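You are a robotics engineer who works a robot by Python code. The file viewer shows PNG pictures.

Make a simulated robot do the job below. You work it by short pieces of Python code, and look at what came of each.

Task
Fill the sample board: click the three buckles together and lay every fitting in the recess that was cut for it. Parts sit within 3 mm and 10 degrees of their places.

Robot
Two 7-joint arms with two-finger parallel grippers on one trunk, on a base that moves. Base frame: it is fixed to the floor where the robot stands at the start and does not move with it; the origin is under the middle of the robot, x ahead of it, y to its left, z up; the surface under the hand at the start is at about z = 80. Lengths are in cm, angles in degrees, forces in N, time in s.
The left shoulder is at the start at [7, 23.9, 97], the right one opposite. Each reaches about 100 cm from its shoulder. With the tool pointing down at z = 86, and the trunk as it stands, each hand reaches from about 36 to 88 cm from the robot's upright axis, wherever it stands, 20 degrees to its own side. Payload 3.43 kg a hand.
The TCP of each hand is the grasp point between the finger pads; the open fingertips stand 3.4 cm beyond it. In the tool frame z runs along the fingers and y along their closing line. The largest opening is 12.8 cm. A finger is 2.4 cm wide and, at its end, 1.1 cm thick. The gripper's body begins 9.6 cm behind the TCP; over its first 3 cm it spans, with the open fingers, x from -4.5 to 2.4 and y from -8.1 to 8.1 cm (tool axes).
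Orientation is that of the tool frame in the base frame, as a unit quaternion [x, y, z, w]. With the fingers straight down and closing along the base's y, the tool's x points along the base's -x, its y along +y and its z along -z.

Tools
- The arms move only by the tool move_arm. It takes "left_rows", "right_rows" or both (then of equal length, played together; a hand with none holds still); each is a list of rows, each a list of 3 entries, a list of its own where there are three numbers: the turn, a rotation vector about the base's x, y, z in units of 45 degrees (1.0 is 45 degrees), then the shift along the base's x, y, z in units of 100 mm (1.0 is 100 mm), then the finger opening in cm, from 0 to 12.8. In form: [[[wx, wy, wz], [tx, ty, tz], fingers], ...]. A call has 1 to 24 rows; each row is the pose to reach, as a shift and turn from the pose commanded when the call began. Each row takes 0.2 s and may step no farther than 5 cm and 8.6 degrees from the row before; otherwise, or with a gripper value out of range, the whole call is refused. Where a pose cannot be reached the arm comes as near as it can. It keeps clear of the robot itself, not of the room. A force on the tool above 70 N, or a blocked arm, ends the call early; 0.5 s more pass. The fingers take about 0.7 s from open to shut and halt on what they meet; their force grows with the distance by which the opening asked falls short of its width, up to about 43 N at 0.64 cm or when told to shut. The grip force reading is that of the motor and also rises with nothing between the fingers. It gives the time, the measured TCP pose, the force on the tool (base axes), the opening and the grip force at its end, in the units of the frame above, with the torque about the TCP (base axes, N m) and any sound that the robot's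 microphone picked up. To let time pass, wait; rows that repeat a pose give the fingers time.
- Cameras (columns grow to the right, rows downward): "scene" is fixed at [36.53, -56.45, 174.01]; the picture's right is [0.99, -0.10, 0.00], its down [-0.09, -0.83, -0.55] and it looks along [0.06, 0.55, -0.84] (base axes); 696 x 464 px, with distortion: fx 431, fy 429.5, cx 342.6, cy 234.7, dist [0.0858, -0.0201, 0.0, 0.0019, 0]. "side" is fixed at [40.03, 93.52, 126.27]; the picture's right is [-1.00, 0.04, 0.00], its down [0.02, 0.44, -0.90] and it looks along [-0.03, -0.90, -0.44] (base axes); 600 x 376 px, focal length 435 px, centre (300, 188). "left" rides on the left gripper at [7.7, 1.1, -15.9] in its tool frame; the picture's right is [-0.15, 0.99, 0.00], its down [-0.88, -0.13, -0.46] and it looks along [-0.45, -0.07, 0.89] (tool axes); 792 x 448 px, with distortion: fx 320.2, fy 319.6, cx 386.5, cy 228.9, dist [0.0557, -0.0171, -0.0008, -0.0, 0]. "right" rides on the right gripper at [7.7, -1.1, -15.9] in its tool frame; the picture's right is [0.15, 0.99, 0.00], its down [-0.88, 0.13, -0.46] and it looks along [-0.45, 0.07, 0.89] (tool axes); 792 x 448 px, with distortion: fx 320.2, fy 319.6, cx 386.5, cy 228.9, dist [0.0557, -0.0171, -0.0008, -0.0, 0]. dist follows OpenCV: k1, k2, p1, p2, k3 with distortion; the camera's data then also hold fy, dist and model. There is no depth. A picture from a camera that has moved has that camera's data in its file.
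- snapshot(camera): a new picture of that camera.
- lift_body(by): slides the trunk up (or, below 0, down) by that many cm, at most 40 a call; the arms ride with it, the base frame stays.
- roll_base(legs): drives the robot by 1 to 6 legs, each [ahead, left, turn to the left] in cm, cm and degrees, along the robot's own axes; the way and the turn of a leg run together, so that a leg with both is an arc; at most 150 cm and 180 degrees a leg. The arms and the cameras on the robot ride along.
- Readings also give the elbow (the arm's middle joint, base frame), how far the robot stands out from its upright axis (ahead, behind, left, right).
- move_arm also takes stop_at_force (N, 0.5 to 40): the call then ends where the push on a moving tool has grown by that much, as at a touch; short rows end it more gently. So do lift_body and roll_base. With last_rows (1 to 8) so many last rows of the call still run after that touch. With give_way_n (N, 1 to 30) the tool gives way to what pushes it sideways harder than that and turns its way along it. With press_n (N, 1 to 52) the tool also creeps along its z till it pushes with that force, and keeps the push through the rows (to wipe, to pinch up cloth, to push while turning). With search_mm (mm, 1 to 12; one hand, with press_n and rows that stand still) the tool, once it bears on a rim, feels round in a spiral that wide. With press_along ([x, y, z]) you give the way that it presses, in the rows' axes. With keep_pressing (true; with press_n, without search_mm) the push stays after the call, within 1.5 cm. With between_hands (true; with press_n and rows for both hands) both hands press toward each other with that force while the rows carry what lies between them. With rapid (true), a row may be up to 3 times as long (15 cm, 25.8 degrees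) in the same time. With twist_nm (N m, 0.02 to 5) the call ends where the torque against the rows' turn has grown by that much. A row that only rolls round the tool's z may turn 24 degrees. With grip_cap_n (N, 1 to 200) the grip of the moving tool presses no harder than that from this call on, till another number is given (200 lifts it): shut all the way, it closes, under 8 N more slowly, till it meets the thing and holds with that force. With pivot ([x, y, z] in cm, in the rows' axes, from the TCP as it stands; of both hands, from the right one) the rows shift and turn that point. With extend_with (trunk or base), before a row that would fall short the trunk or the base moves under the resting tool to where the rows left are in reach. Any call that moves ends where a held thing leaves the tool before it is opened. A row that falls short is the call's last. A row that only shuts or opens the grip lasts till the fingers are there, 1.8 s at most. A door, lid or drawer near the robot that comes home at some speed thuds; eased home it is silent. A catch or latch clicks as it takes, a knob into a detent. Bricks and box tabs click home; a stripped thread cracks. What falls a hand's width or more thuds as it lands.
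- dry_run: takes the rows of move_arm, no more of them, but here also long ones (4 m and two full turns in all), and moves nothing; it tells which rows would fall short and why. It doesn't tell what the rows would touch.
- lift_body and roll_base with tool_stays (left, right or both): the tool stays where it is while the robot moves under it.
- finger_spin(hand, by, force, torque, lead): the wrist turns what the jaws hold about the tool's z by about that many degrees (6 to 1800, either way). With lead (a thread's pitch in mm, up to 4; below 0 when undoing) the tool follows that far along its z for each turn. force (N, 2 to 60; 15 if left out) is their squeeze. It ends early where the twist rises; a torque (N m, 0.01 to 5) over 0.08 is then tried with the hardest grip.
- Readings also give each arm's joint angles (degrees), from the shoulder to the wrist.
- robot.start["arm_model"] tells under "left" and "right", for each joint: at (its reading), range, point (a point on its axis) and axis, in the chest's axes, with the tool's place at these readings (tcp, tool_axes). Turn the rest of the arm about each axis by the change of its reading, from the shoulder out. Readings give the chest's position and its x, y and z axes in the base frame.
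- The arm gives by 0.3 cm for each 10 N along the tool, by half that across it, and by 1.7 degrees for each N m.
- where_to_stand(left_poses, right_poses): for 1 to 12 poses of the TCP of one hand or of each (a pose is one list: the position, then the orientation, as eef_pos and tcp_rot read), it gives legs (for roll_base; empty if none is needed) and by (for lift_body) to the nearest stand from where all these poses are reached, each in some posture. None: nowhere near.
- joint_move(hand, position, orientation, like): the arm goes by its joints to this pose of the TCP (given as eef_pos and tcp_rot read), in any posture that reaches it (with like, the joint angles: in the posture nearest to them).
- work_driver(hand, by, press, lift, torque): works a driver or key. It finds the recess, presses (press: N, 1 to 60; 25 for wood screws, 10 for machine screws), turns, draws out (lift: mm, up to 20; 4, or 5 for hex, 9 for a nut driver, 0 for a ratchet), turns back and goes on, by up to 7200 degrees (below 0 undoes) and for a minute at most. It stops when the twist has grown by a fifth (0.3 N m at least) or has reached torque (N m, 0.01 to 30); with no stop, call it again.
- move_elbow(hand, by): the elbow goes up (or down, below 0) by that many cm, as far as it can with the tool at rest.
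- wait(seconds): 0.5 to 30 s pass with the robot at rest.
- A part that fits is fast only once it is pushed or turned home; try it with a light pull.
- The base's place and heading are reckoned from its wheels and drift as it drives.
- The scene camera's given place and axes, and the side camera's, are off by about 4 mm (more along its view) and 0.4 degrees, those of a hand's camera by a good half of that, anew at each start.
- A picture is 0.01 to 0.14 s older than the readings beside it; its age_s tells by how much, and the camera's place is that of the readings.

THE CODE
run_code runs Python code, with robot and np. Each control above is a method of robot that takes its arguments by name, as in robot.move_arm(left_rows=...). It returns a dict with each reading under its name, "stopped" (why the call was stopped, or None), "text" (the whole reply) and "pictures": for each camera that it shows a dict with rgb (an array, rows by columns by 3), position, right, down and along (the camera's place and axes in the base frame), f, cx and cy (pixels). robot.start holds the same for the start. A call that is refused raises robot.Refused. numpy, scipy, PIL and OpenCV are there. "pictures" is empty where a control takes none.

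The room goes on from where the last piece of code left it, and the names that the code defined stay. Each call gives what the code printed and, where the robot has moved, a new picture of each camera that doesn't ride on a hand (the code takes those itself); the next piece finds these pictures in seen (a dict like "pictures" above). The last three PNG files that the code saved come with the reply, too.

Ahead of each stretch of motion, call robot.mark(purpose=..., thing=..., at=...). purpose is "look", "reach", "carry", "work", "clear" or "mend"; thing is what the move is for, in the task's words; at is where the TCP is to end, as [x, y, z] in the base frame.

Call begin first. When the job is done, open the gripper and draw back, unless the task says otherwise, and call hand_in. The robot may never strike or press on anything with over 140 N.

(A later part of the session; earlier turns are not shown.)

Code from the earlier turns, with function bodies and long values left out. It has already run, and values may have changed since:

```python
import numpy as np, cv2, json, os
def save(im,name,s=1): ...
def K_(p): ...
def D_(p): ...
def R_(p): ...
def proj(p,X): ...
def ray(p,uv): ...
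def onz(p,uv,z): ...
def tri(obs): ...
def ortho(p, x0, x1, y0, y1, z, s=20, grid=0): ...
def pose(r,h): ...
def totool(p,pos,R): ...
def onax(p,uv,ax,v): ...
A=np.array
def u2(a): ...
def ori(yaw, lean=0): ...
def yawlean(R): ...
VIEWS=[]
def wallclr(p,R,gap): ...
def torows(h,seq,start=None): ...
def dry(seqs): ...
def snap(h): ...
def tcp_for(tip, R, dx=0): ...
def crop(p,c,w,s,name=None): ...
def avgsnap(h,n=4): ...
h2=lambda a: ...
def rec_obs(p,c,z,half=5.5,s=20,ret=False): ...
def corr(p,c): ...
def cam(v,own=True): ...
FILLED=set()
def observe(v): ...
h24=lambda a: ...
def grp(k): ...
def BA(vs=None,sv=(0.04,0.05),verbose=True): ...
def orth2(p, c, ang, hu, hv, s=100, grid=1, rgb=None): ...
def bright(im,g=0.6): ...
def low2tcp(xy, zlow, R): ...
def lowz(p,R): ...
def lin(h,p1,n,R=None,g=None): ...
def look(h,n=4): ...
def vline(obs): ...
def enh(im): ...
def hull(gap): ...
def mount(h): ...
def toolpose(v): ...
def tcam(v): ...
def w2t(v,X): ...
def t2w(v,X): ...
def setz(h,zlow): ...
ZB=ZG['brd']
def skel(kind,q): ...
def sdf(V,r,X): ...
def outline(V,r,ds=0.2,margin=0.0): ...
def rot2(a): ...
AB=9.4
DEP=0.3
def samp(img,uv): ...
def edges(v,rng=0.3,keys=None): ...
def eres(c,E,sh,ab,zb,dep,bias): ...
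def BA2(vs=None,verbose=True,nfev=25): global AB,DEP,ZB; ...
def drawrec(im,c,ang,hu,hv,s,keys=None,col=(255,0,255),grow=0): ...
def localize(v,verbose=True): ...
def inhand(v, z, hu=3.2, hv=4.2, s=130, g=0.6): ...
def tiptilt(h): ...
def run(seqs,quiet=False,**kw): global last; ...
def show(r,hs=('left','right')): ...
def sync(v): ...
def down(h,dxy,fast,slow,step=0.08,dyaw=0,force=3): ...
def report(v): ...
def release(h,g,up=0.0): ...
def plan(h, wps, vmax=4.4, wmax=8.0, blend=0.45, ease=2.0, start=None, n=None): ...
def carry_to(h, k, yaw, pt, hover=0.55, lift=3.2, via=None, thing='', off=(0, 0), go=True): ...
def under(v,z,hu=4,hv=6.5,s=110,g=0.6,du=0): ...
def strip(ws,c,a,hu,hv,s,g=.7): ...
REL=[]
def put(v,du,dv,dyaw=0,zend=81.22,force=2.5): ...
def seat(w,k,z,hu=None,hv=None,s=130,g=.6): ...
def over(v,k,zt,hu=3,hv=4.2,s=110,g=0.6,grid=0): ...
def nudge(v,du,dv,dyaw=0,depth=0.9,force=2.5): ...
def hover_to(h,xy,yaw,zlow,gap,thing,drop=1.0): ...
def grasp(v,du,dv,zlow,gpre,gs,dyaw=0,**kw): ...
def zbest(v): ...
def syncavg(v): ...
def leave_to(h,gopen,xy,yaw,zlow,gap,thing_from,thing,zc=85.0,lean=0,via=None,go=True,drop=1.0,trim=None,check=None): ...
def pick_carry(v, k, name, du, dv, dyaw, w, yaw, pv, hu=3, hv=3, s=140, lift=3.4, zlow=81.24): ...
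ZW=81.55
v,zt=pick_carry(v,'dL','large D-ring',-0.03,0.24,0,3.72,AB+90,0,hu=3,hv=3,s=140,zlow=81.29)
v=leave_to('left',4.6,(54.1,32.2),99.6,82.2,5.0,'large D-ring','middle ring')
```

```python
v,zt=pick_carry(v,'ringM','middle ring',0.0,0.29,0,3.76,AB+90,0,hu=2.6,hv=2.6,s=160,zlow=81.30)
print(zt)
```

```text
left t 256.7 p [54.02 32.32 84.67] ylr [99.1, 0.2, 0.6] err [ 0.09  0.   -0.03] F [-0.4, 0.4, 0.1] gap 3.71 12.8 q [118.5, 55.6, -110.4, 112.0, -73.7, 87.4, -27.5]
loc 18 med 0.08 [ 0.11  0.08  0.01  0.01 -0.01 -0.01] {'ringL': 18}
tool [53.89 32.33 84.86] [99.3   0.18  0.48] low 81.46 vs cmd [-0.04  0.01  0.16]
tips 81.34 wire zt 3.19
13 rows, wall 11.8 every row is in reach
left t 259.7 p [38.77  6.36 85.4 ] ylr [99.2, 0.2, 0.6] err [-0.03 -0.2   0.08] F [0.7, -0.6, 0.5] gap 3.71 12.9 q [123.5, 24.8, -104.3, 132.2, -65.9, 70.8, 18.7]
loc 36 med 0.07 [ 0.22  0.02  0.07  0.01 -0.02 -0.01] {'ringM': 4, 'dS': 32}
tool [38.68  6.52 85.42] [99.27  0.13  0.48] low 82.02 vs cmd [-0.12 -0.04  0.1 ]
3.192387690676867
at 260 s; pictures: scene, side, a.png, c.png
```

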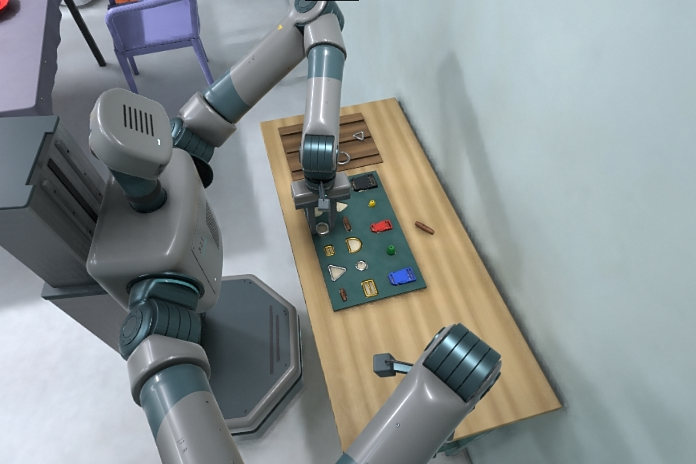

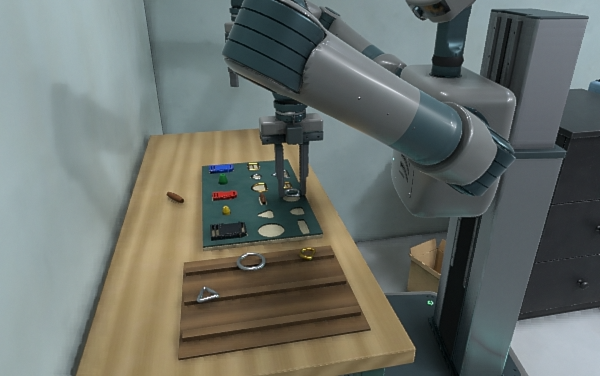

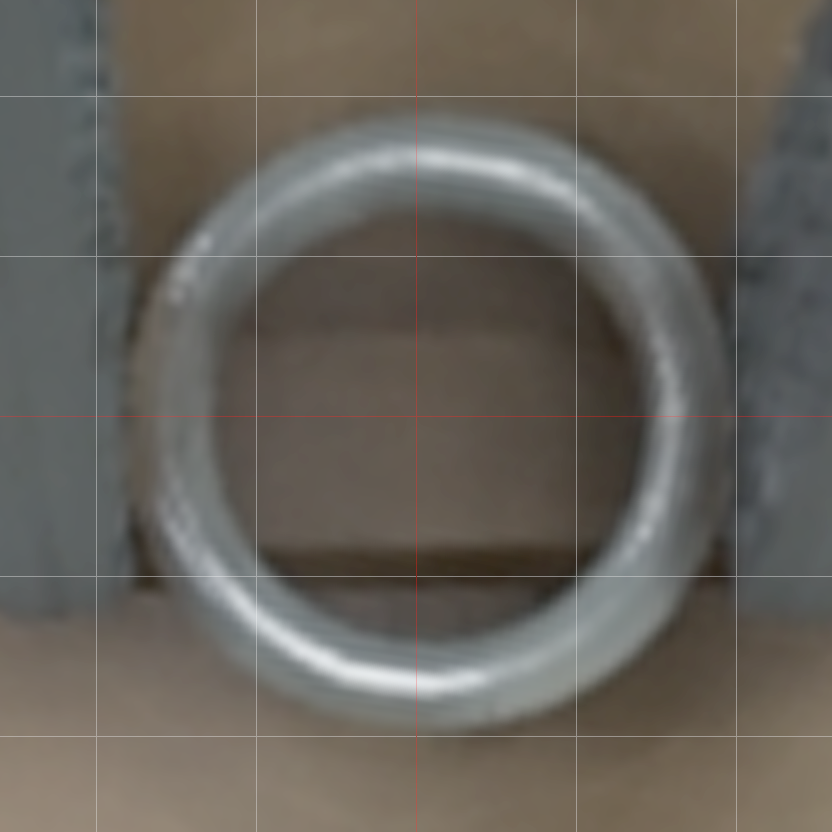

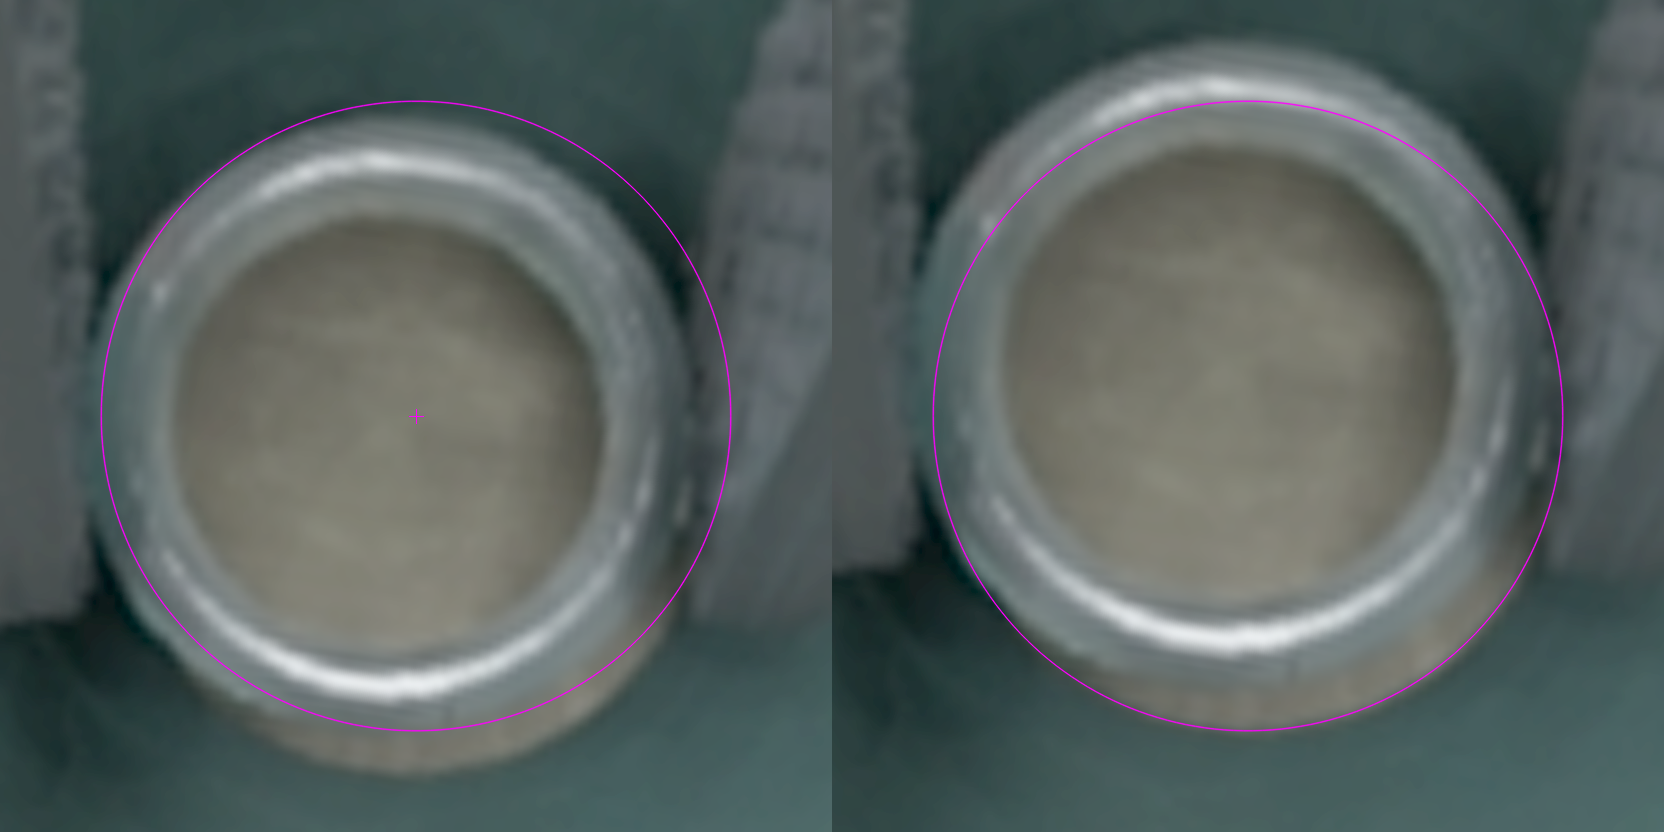

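```python
v=put(v,0.13,-0.18)
save(np.hstack([over(v,'ringM',zt,2.6,2.6,160),seat(v,'ringM',ZB,2.6,2.6,160)]),'a.png')
```

```text
left t 262.0 p [38.87  6.65 84.62] ylr [99.2, 0.3, 0.5] err [ 0.03 -0.02  0.  ] F [0.0, 0.7, -0.8] gap 3.71 12.4 q [122.7, 24.9, -104.9, 132.6, -67.2, 70.4, 19.0]
   ['stopped in row 9 (left hand): the force on the tool changed by as much']
loc 20 med 0.09 [ 0.08  0.04  0.02  0.01 -0.01  0.  ] {'dS': 20}
tool [38.81  6.63 84.76] [99.31  0.24  0.53] low 81.36 vs cmd [-0.03 -0.05  0.14]
at 262 s; pictures: scene, side, a.png
```

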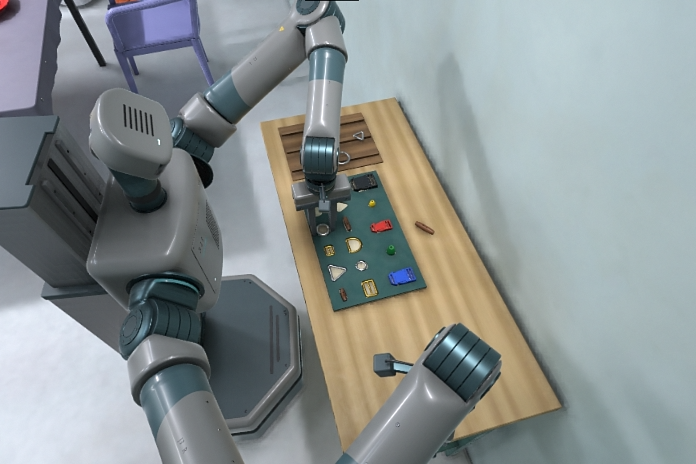

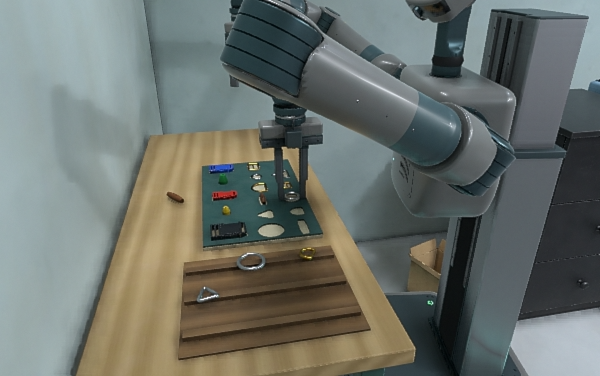

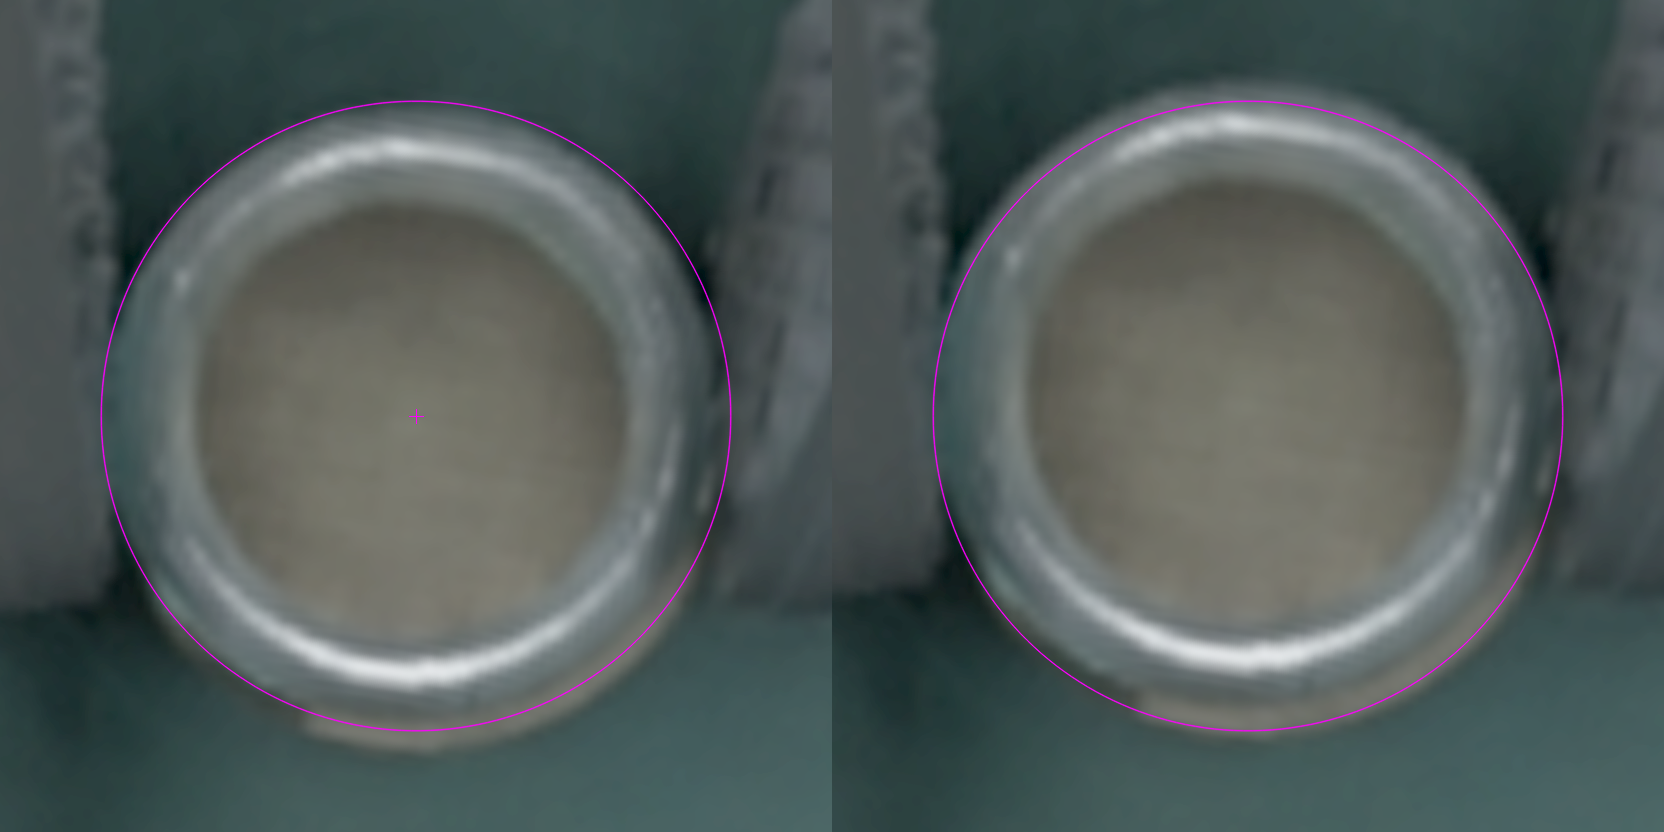

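```python
FILLED.add('ringM')
for w in VIEWS: w['early']=True
v=leave_to('left',4.6,(36.5,29.0),75,82.2,4.2,'middle ring','small D-ring')
save(seat(REL[-1],'ringM',ZB-DEP+.28,2.6,2.6,160),'a.png')
save(under(v,ZW,3,3.5,140),'b.png')
```

```text
11 rows, wall 29.1 every row is in reach
left t 265.7 p [36.51 29.06 85.63] ylr [74.7, 0.3, 0.4] err [0.01 0.06 0.03] F [-0.5, -0.7, 0.2] gap 4.2 0.0 q [123.1, 64.4, -103.2, 142.2, -67.9, 89.2, -29.2]
loc 129 med 0.09 [ 0.25 -0.17 -0.02 -0.03 -0.15  0.1 ] {'ringL': 73, 'triS': 21, 'togL': 35}
tool [36.26 29.13 85.57] [74.79  0.3   0.39] low 82.17 vs cmd [-0.24  0.13 -0.03]
zbest 82.17
at 266 s; pictures: scene, side, a.png, b.png
```

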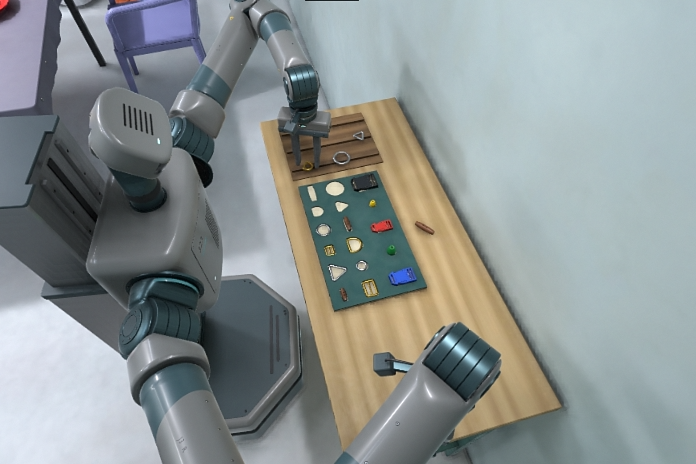

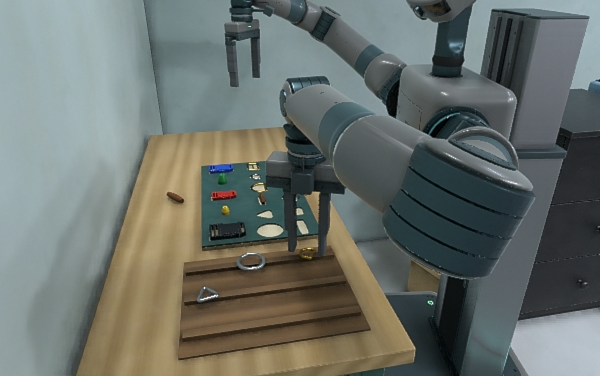

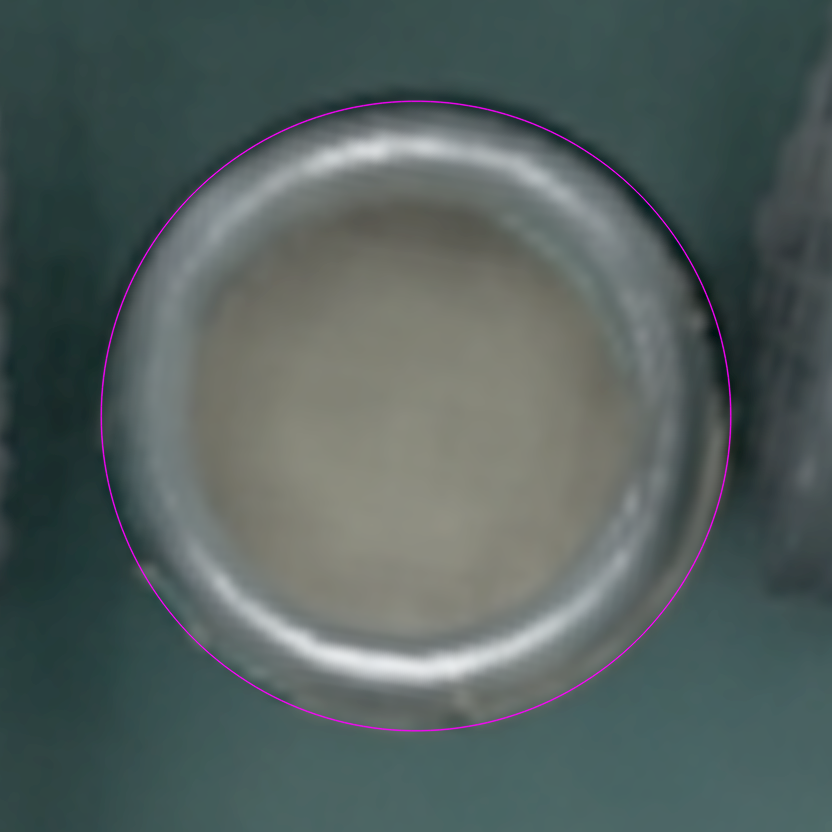

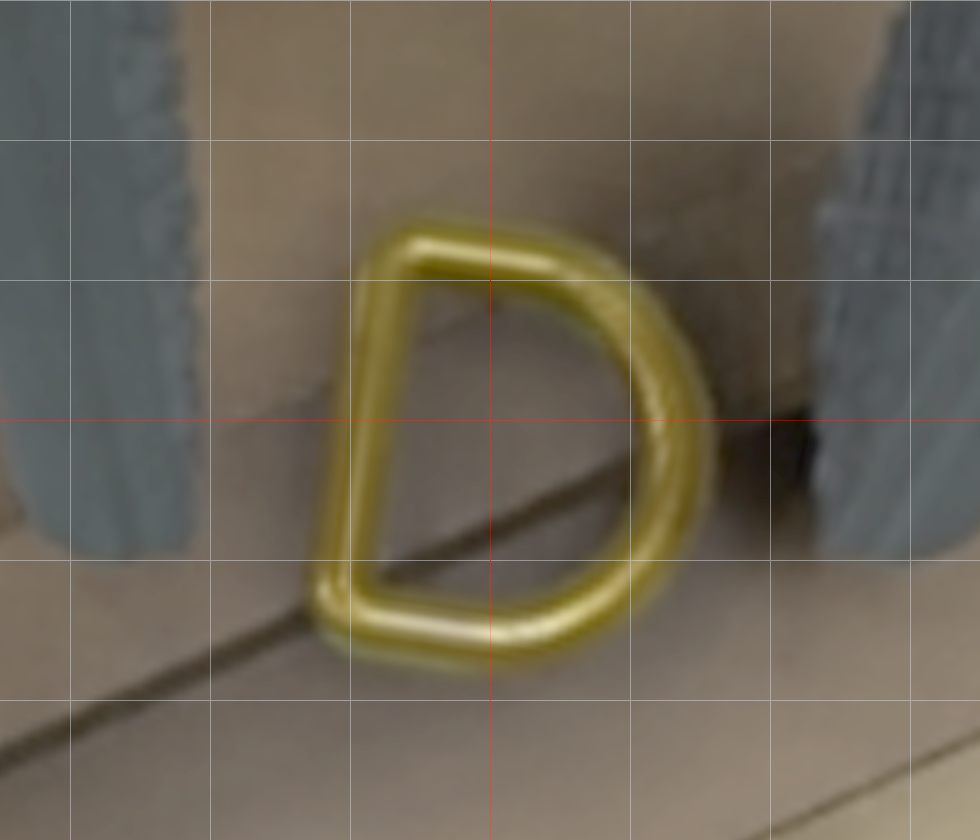

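```python
v,zt=pick_carry(v,'dS','small D-ring',-0.23,-0.125,-8.5,2.72,AB+90,0,hu=2.3,hv=2.3,s=180,zlow=81.29)
print(zt)
```

```text
left t 267.8 p [36.68 28.66 84.7 ] ylr [65.8, 0.3, 0.6] err [ 0.36 -0.21  0.01] F [0.2, -0.9, 1.3] gap 2.69 12.5 q [120.7, 63.7, -102.4, 142.6, -69.2, 88.9, -37.0]
loc 163 med 0.07 [ 0.35 -0.17 -0.08  0.   -0.03  0.  ] {'ringL': 73, 'triS': 46, 'togL': 44}
tool [36.36 28.73 84.65] [65.97  0.34  0.56] low 81.25 vs cmd [ 0.04 -0.14 -0.04]
tips 81.25 wire zt 3.10
10 rows, wall 29.4 every row is in reach
left t 270.7 p [38.08 12.82 85.13] ylr [99.2, 0.4, 0.4] err [ 0.31 -0.05 -0.09] F [-0.3, -1.4, 0.2] gap 2.69 12.6 q [123.6, 34.9, -105.1, 137.9, -67.2, 73.5, 15.2]
loc 99 med 0.08 [ 0.2   0.03  0.06  0.   -0.05 -0.02] {'ringL': 23, 'triS': 51, 'dS': 5, 'togL': 20}
tool [37.74 12.84 85.16] [99.27  0.23  0.35] low 81.75 vs cmd [-0.03 -0.03 -0.07]
3.0977465289040964
at 271 s; pictures: scene, side, a.png, c.png
```

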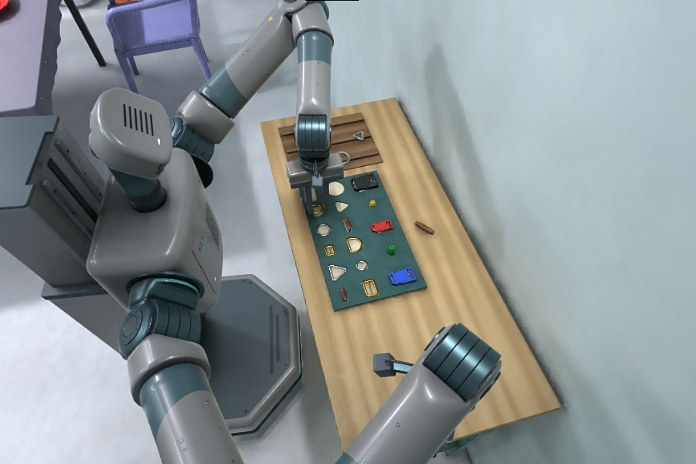

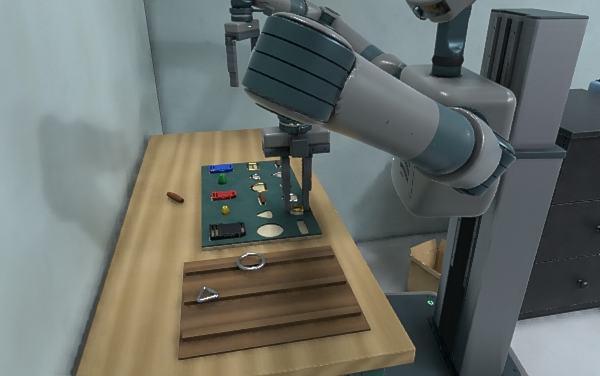

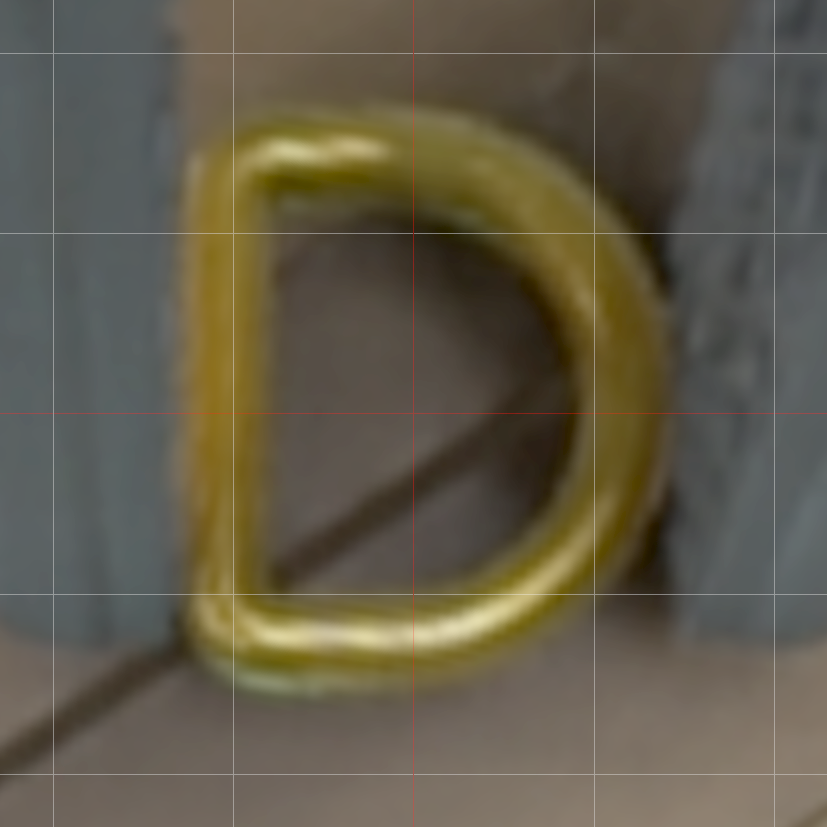

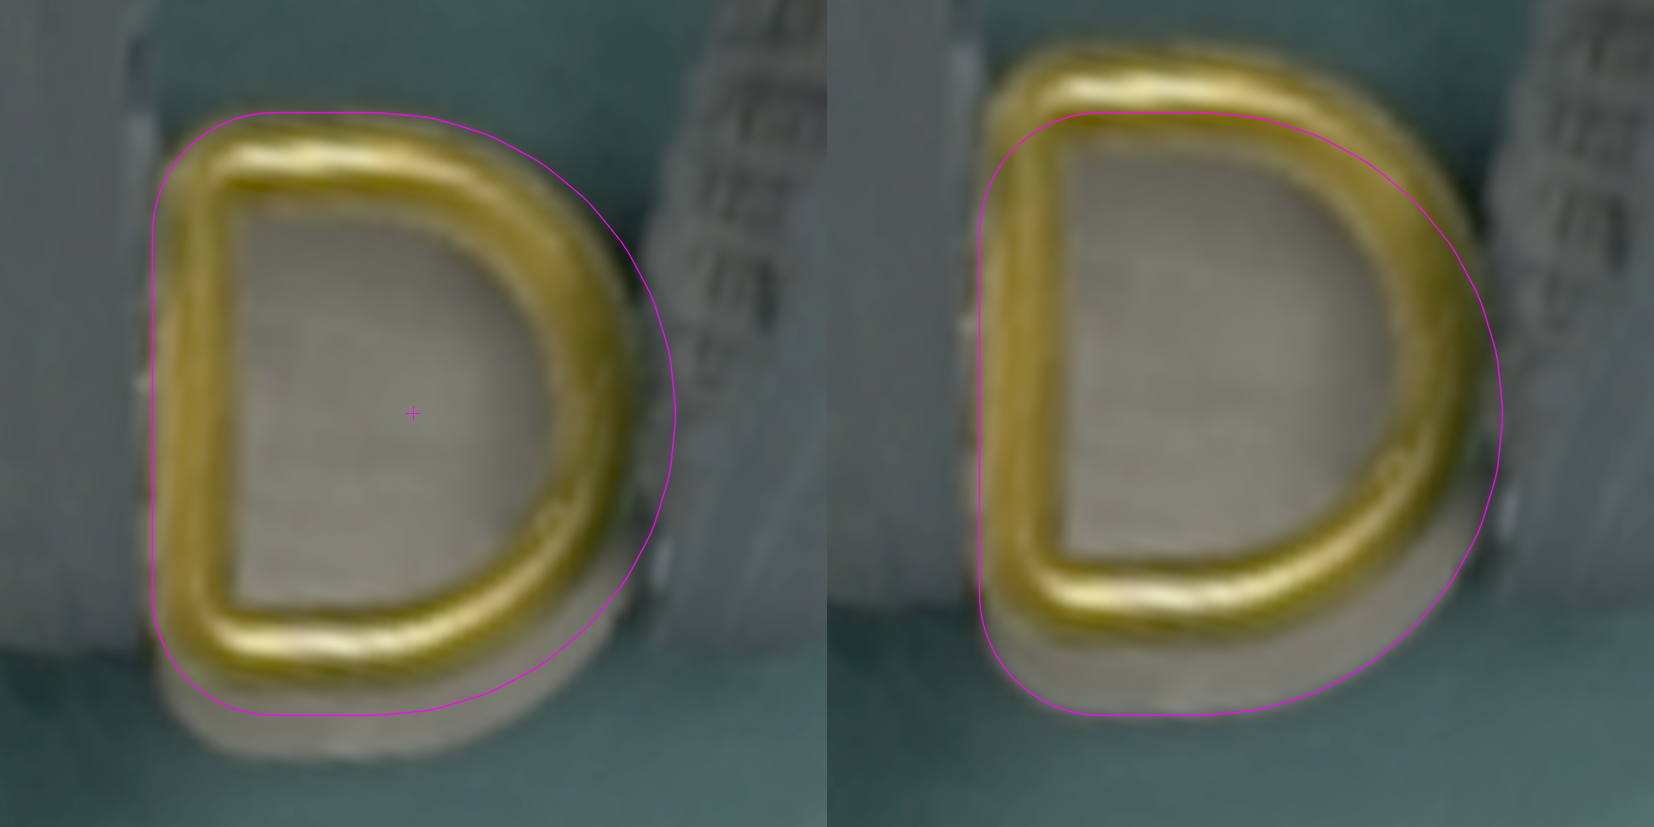

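```python
v=put(v,0.0,-0.13,dyaw=0.3)
save(np.hstack([over(v,'dS',zt,2.3,2.3,180),seat(v,'dS',ZB,2.3,2.3,180)]),'a.png')
```

```text
left t 273.3 p [38.25 12.9  84.66] ylr [99.2, 0.2, 0.4] err [0.38 0.04 0.  ] F [-0.7, 0.0, 0.0] gap 2.69 12.3 q [122.9, 34.9, -105.5, 137.9, -68.2, 73.4, 15.5]
   ['stopped in row 10 (left hand): the force on the tool changed by as muc']
loc 80 med 0.09 [ 0.3   0.    0.05 -0.01 -0.11  0.07] {'ringL': 21, 'triS': 47, 'togL': 12}
tool [37.96 12.86 84.64] [99.37  0.29  0.35] low 81.24 vs cmd [ 0.09  0.   -0.02]
at 273 s; pictures: scene, side, a.png
```

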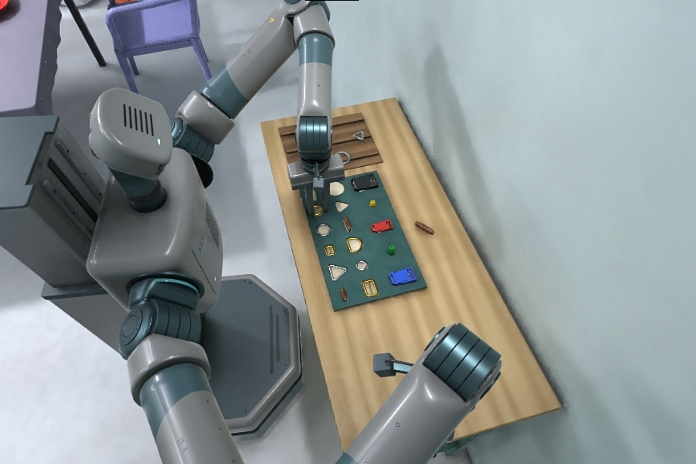

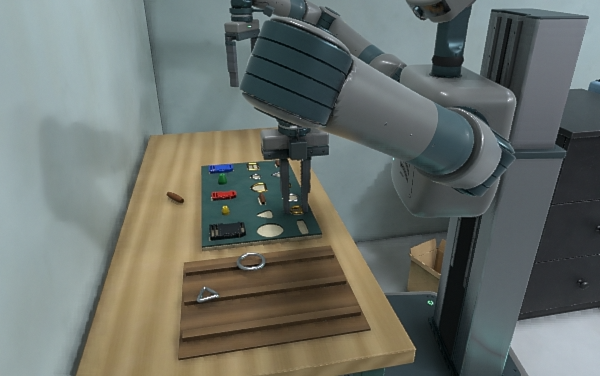

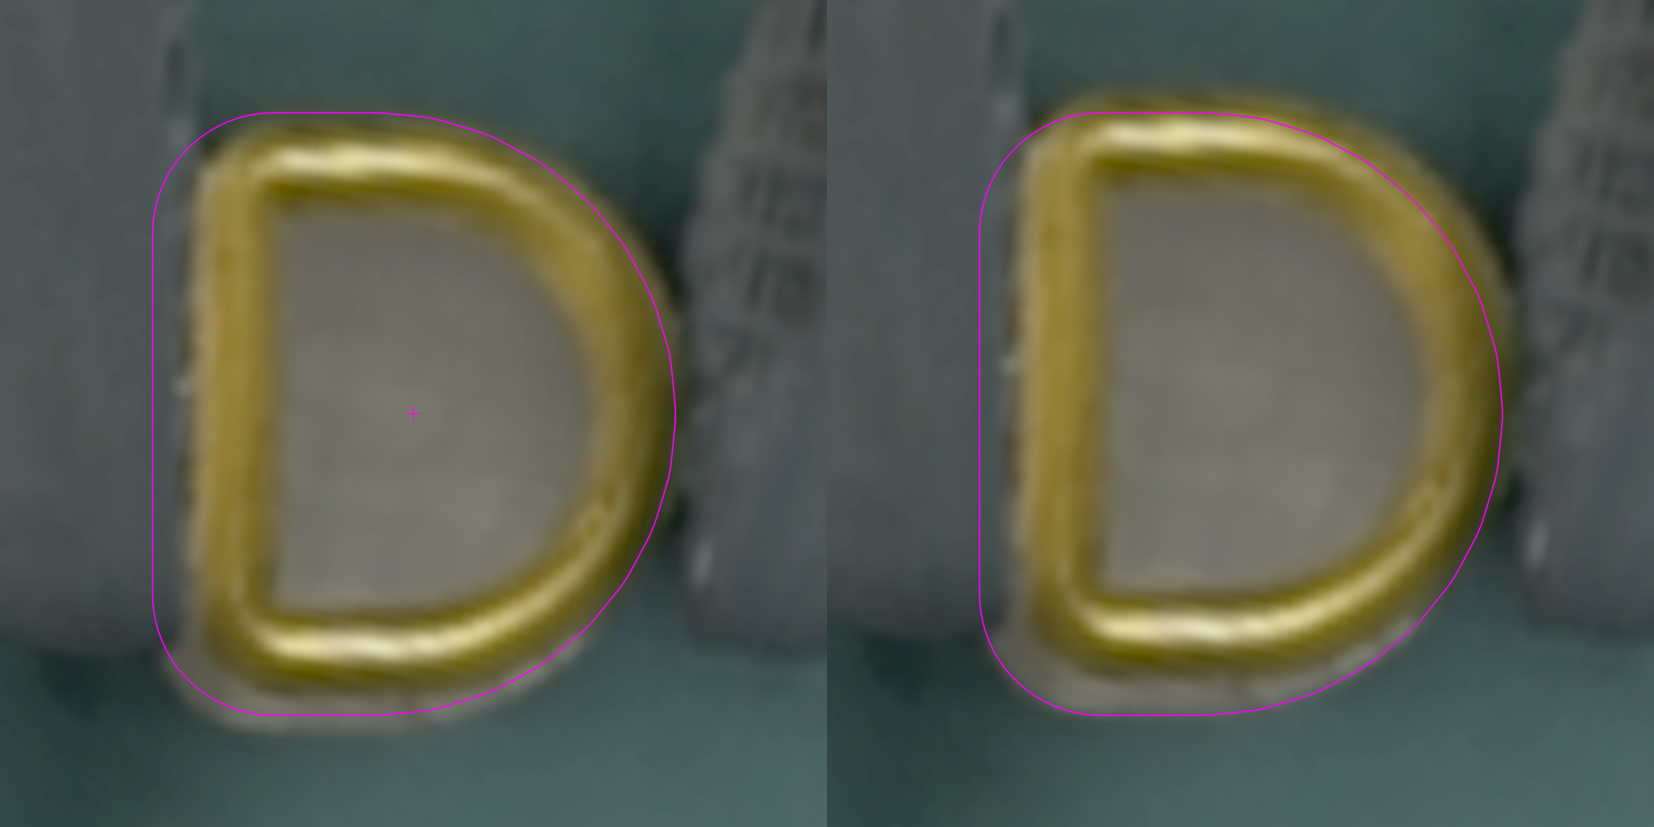

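```python
FILLED.add('dS')
for w in VIEWS: w['early']=True
xy=A([52.83,39.63])+0.31*u2(53)[:2]
v=leave_to('left',3.6,xy,143,82.2,4.5,'small D-ring','small triangle')
save(seat(REL[-1],'dS',ZB-DEP+.28,2.3,2.3,180),'a.png')
save(under(v,ZW,3,3.5,140),'b.png')
```

```text
13 rows, wall 8.4 every row is in reach
left t 277.0 p [53.12 39.92 85.37] ylr [142.2, 0.4, 0.6] err [ 0.1   0.04 -0.23] F [-0.3, -0.8, 0.0] gap 4.49 0.1 q [123.3, 63.2, -115.0, 109.4, -74.3, 89.6, 5.3]
loc 63 med 0.09 [ 0.21  0.26  0.17  0.04 -0.12  0.07] {'ringL': 52, 'togL': 11}
tool [52.94 39.9  85.54] [142.47   0.37   0.55] low 82.13 vs cmd [-0.07  0.02 -0.06]
zbest 82.10
at 277 s; pictures: scene, side, a.png, b.png
```

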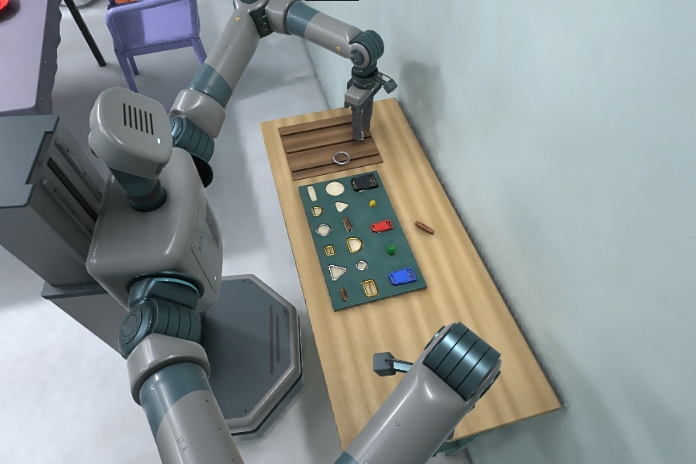

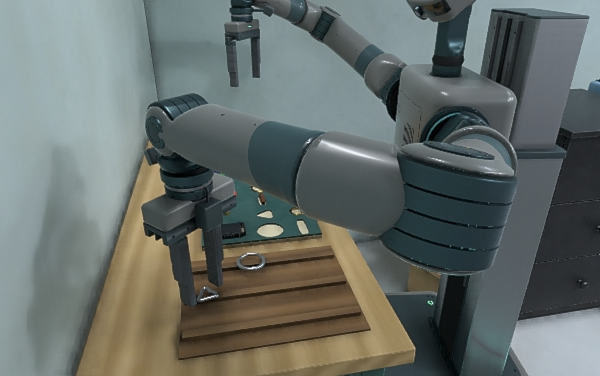

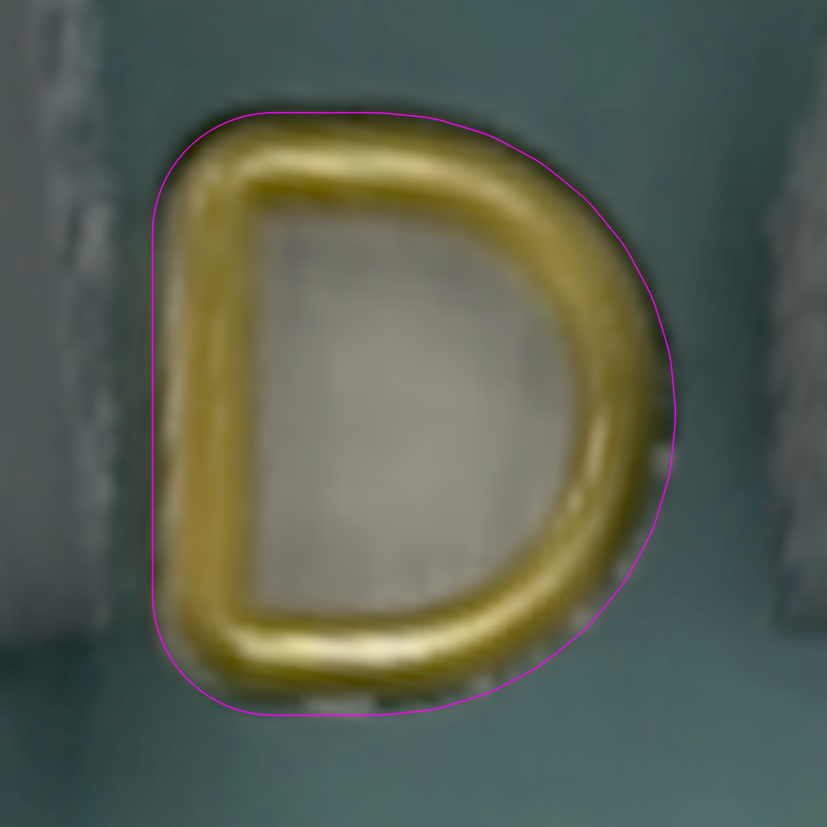

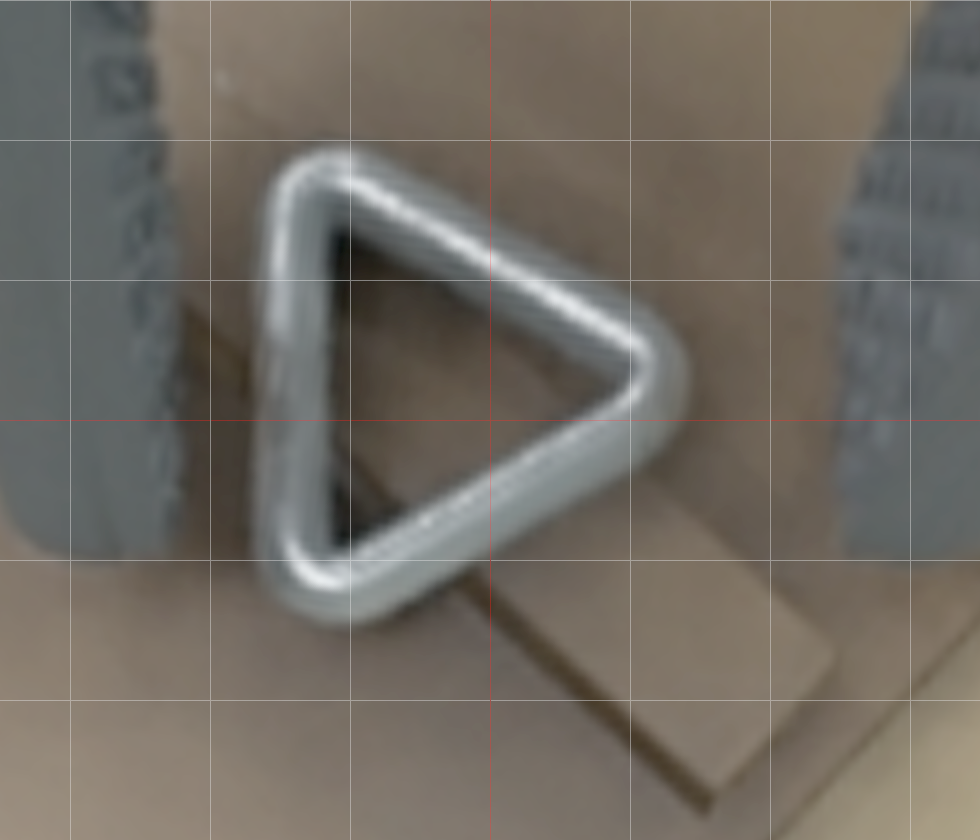

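```python
v,zt=pick_carry(v,'triS','small triangle',0.23,0.25,0,3.05,AB+90,0.31,hu=2.4,hv=2.6,s=160,zlow=81.29)
print(zt)
```

```text
left t 279.3 p [52.94 39.95 84.71] ylr [142.2, 0.0, 0.7] err [0.33 0.11 0.02] F [0.8, 0.3, 2.4] gap 3.04 12.7 q [124.3, 63.2, -117.2, 110.0, -74.2, 88.4, 5.4]
loc 48 med 0.06 [ 0.24  0.32  0.15  0.06 -0.21  0.06] {'ringL': 43, 'togL': 5}
tool [52.65 39.85 84.73] [142.46   0.     0.71] low 81.33 vs cmd [0.04 0.01 0.04]
tips 81.31 wire zt 3.16
12 rows, wall 8.8 every row is in reach
left t 282.7 p [44.57 13.84 85.23] ylr [99.4, 0.2, 0.3] err [ 0.12 -0.16 -0.05] F [0.3, -0.2, -0.5] gap 3.03 12.4 q [120.7, 36.5, -106.5, 127.9, -68.8, 77.2, 4.9]
loc 77 med 0.12 [ 0.27  0.04  0.02  0.16 -0.03  0.05] {'ringL': 47, 'togL': 30}
tool [44.35 13.85 85.31] [99.47  0.12  0.29] low 81.91 vs cmd [-0.09 -0.15  0.03]
3.1604673440243403
at 283 s; pictures: scene, side, a.png, c.png
```

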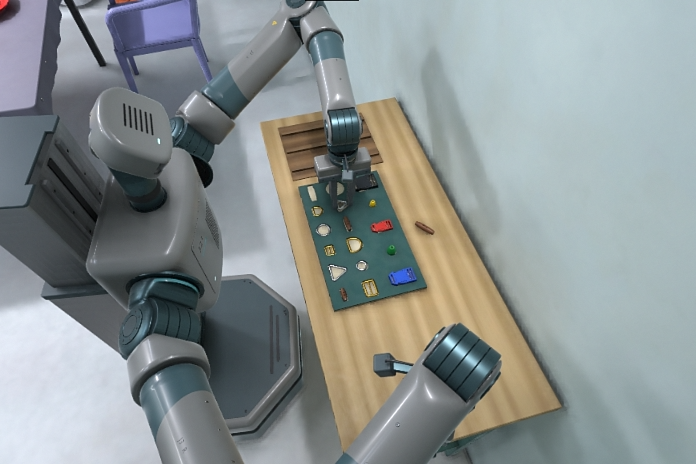

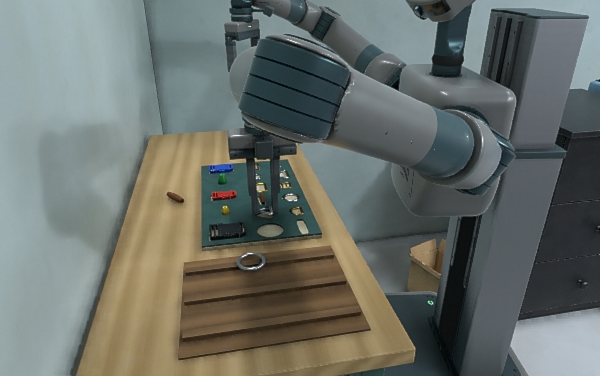

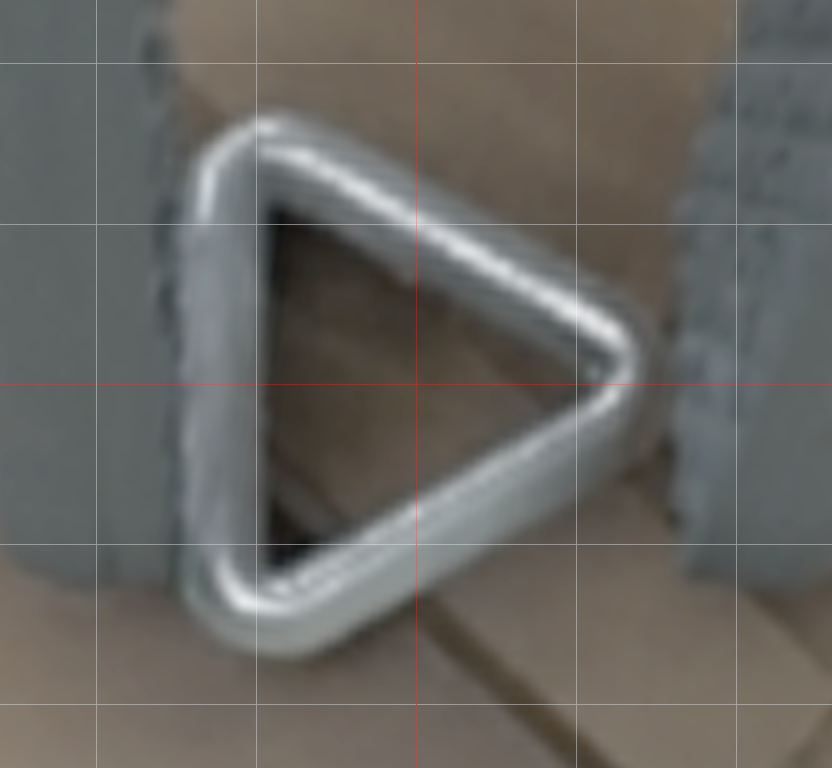

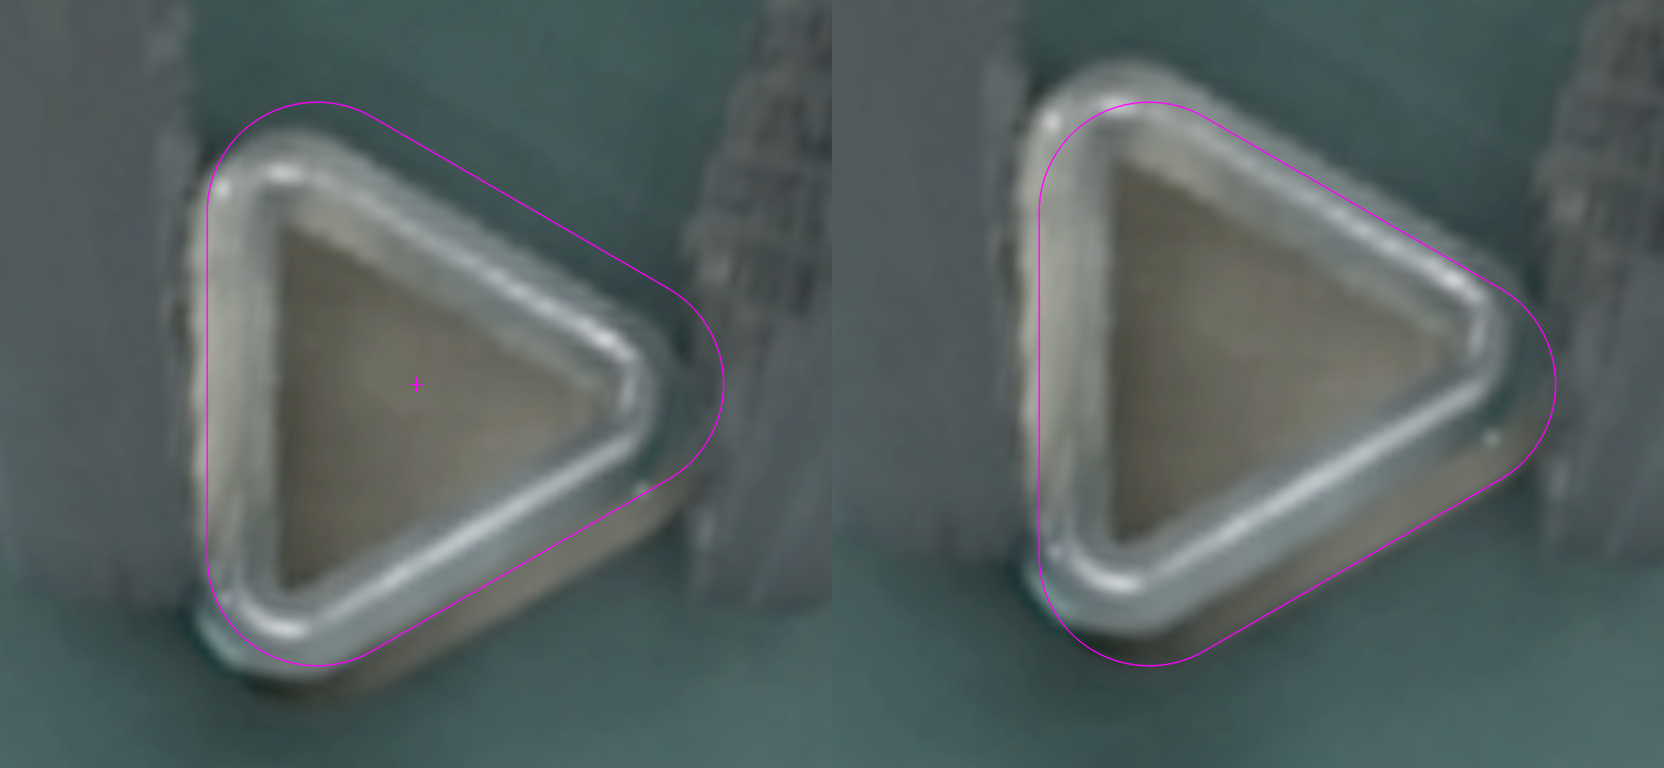

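```python
v=put(v,0.16,-0.16,dyaw=0)
save(np.hstack([over(v,'triS',zt,2.4,2.6,160),seat(v,'triS',ZB,2.4,2.6,160)]),'a.png')
```

```text
left t 285.1 p [44.66 14.08 84.55] ylr [99.4, 0.2, 0.3] err [0.17 0.04 0.  ] F [-0.5, -1.8, 0.6] gap 3.03 12.3 q [120.0, 37.0, -106.8, 128.1, -69.7, 77.0, 4.8]
   ['stopped in row 9 (left hand): the force on the tool changed by as much']
loc 68 med 0.08 [ 0.38  0.    0.    0.05 -0.04  0.03] {'ringL': 36, 'togL': 32}
tool [44.48 14.2  84.68] [99.53  0.26  0.32] low 81.28 vs cmd [-0.01  0.16  0.13]
at 285 s; pictures: scene, side, a.png
```

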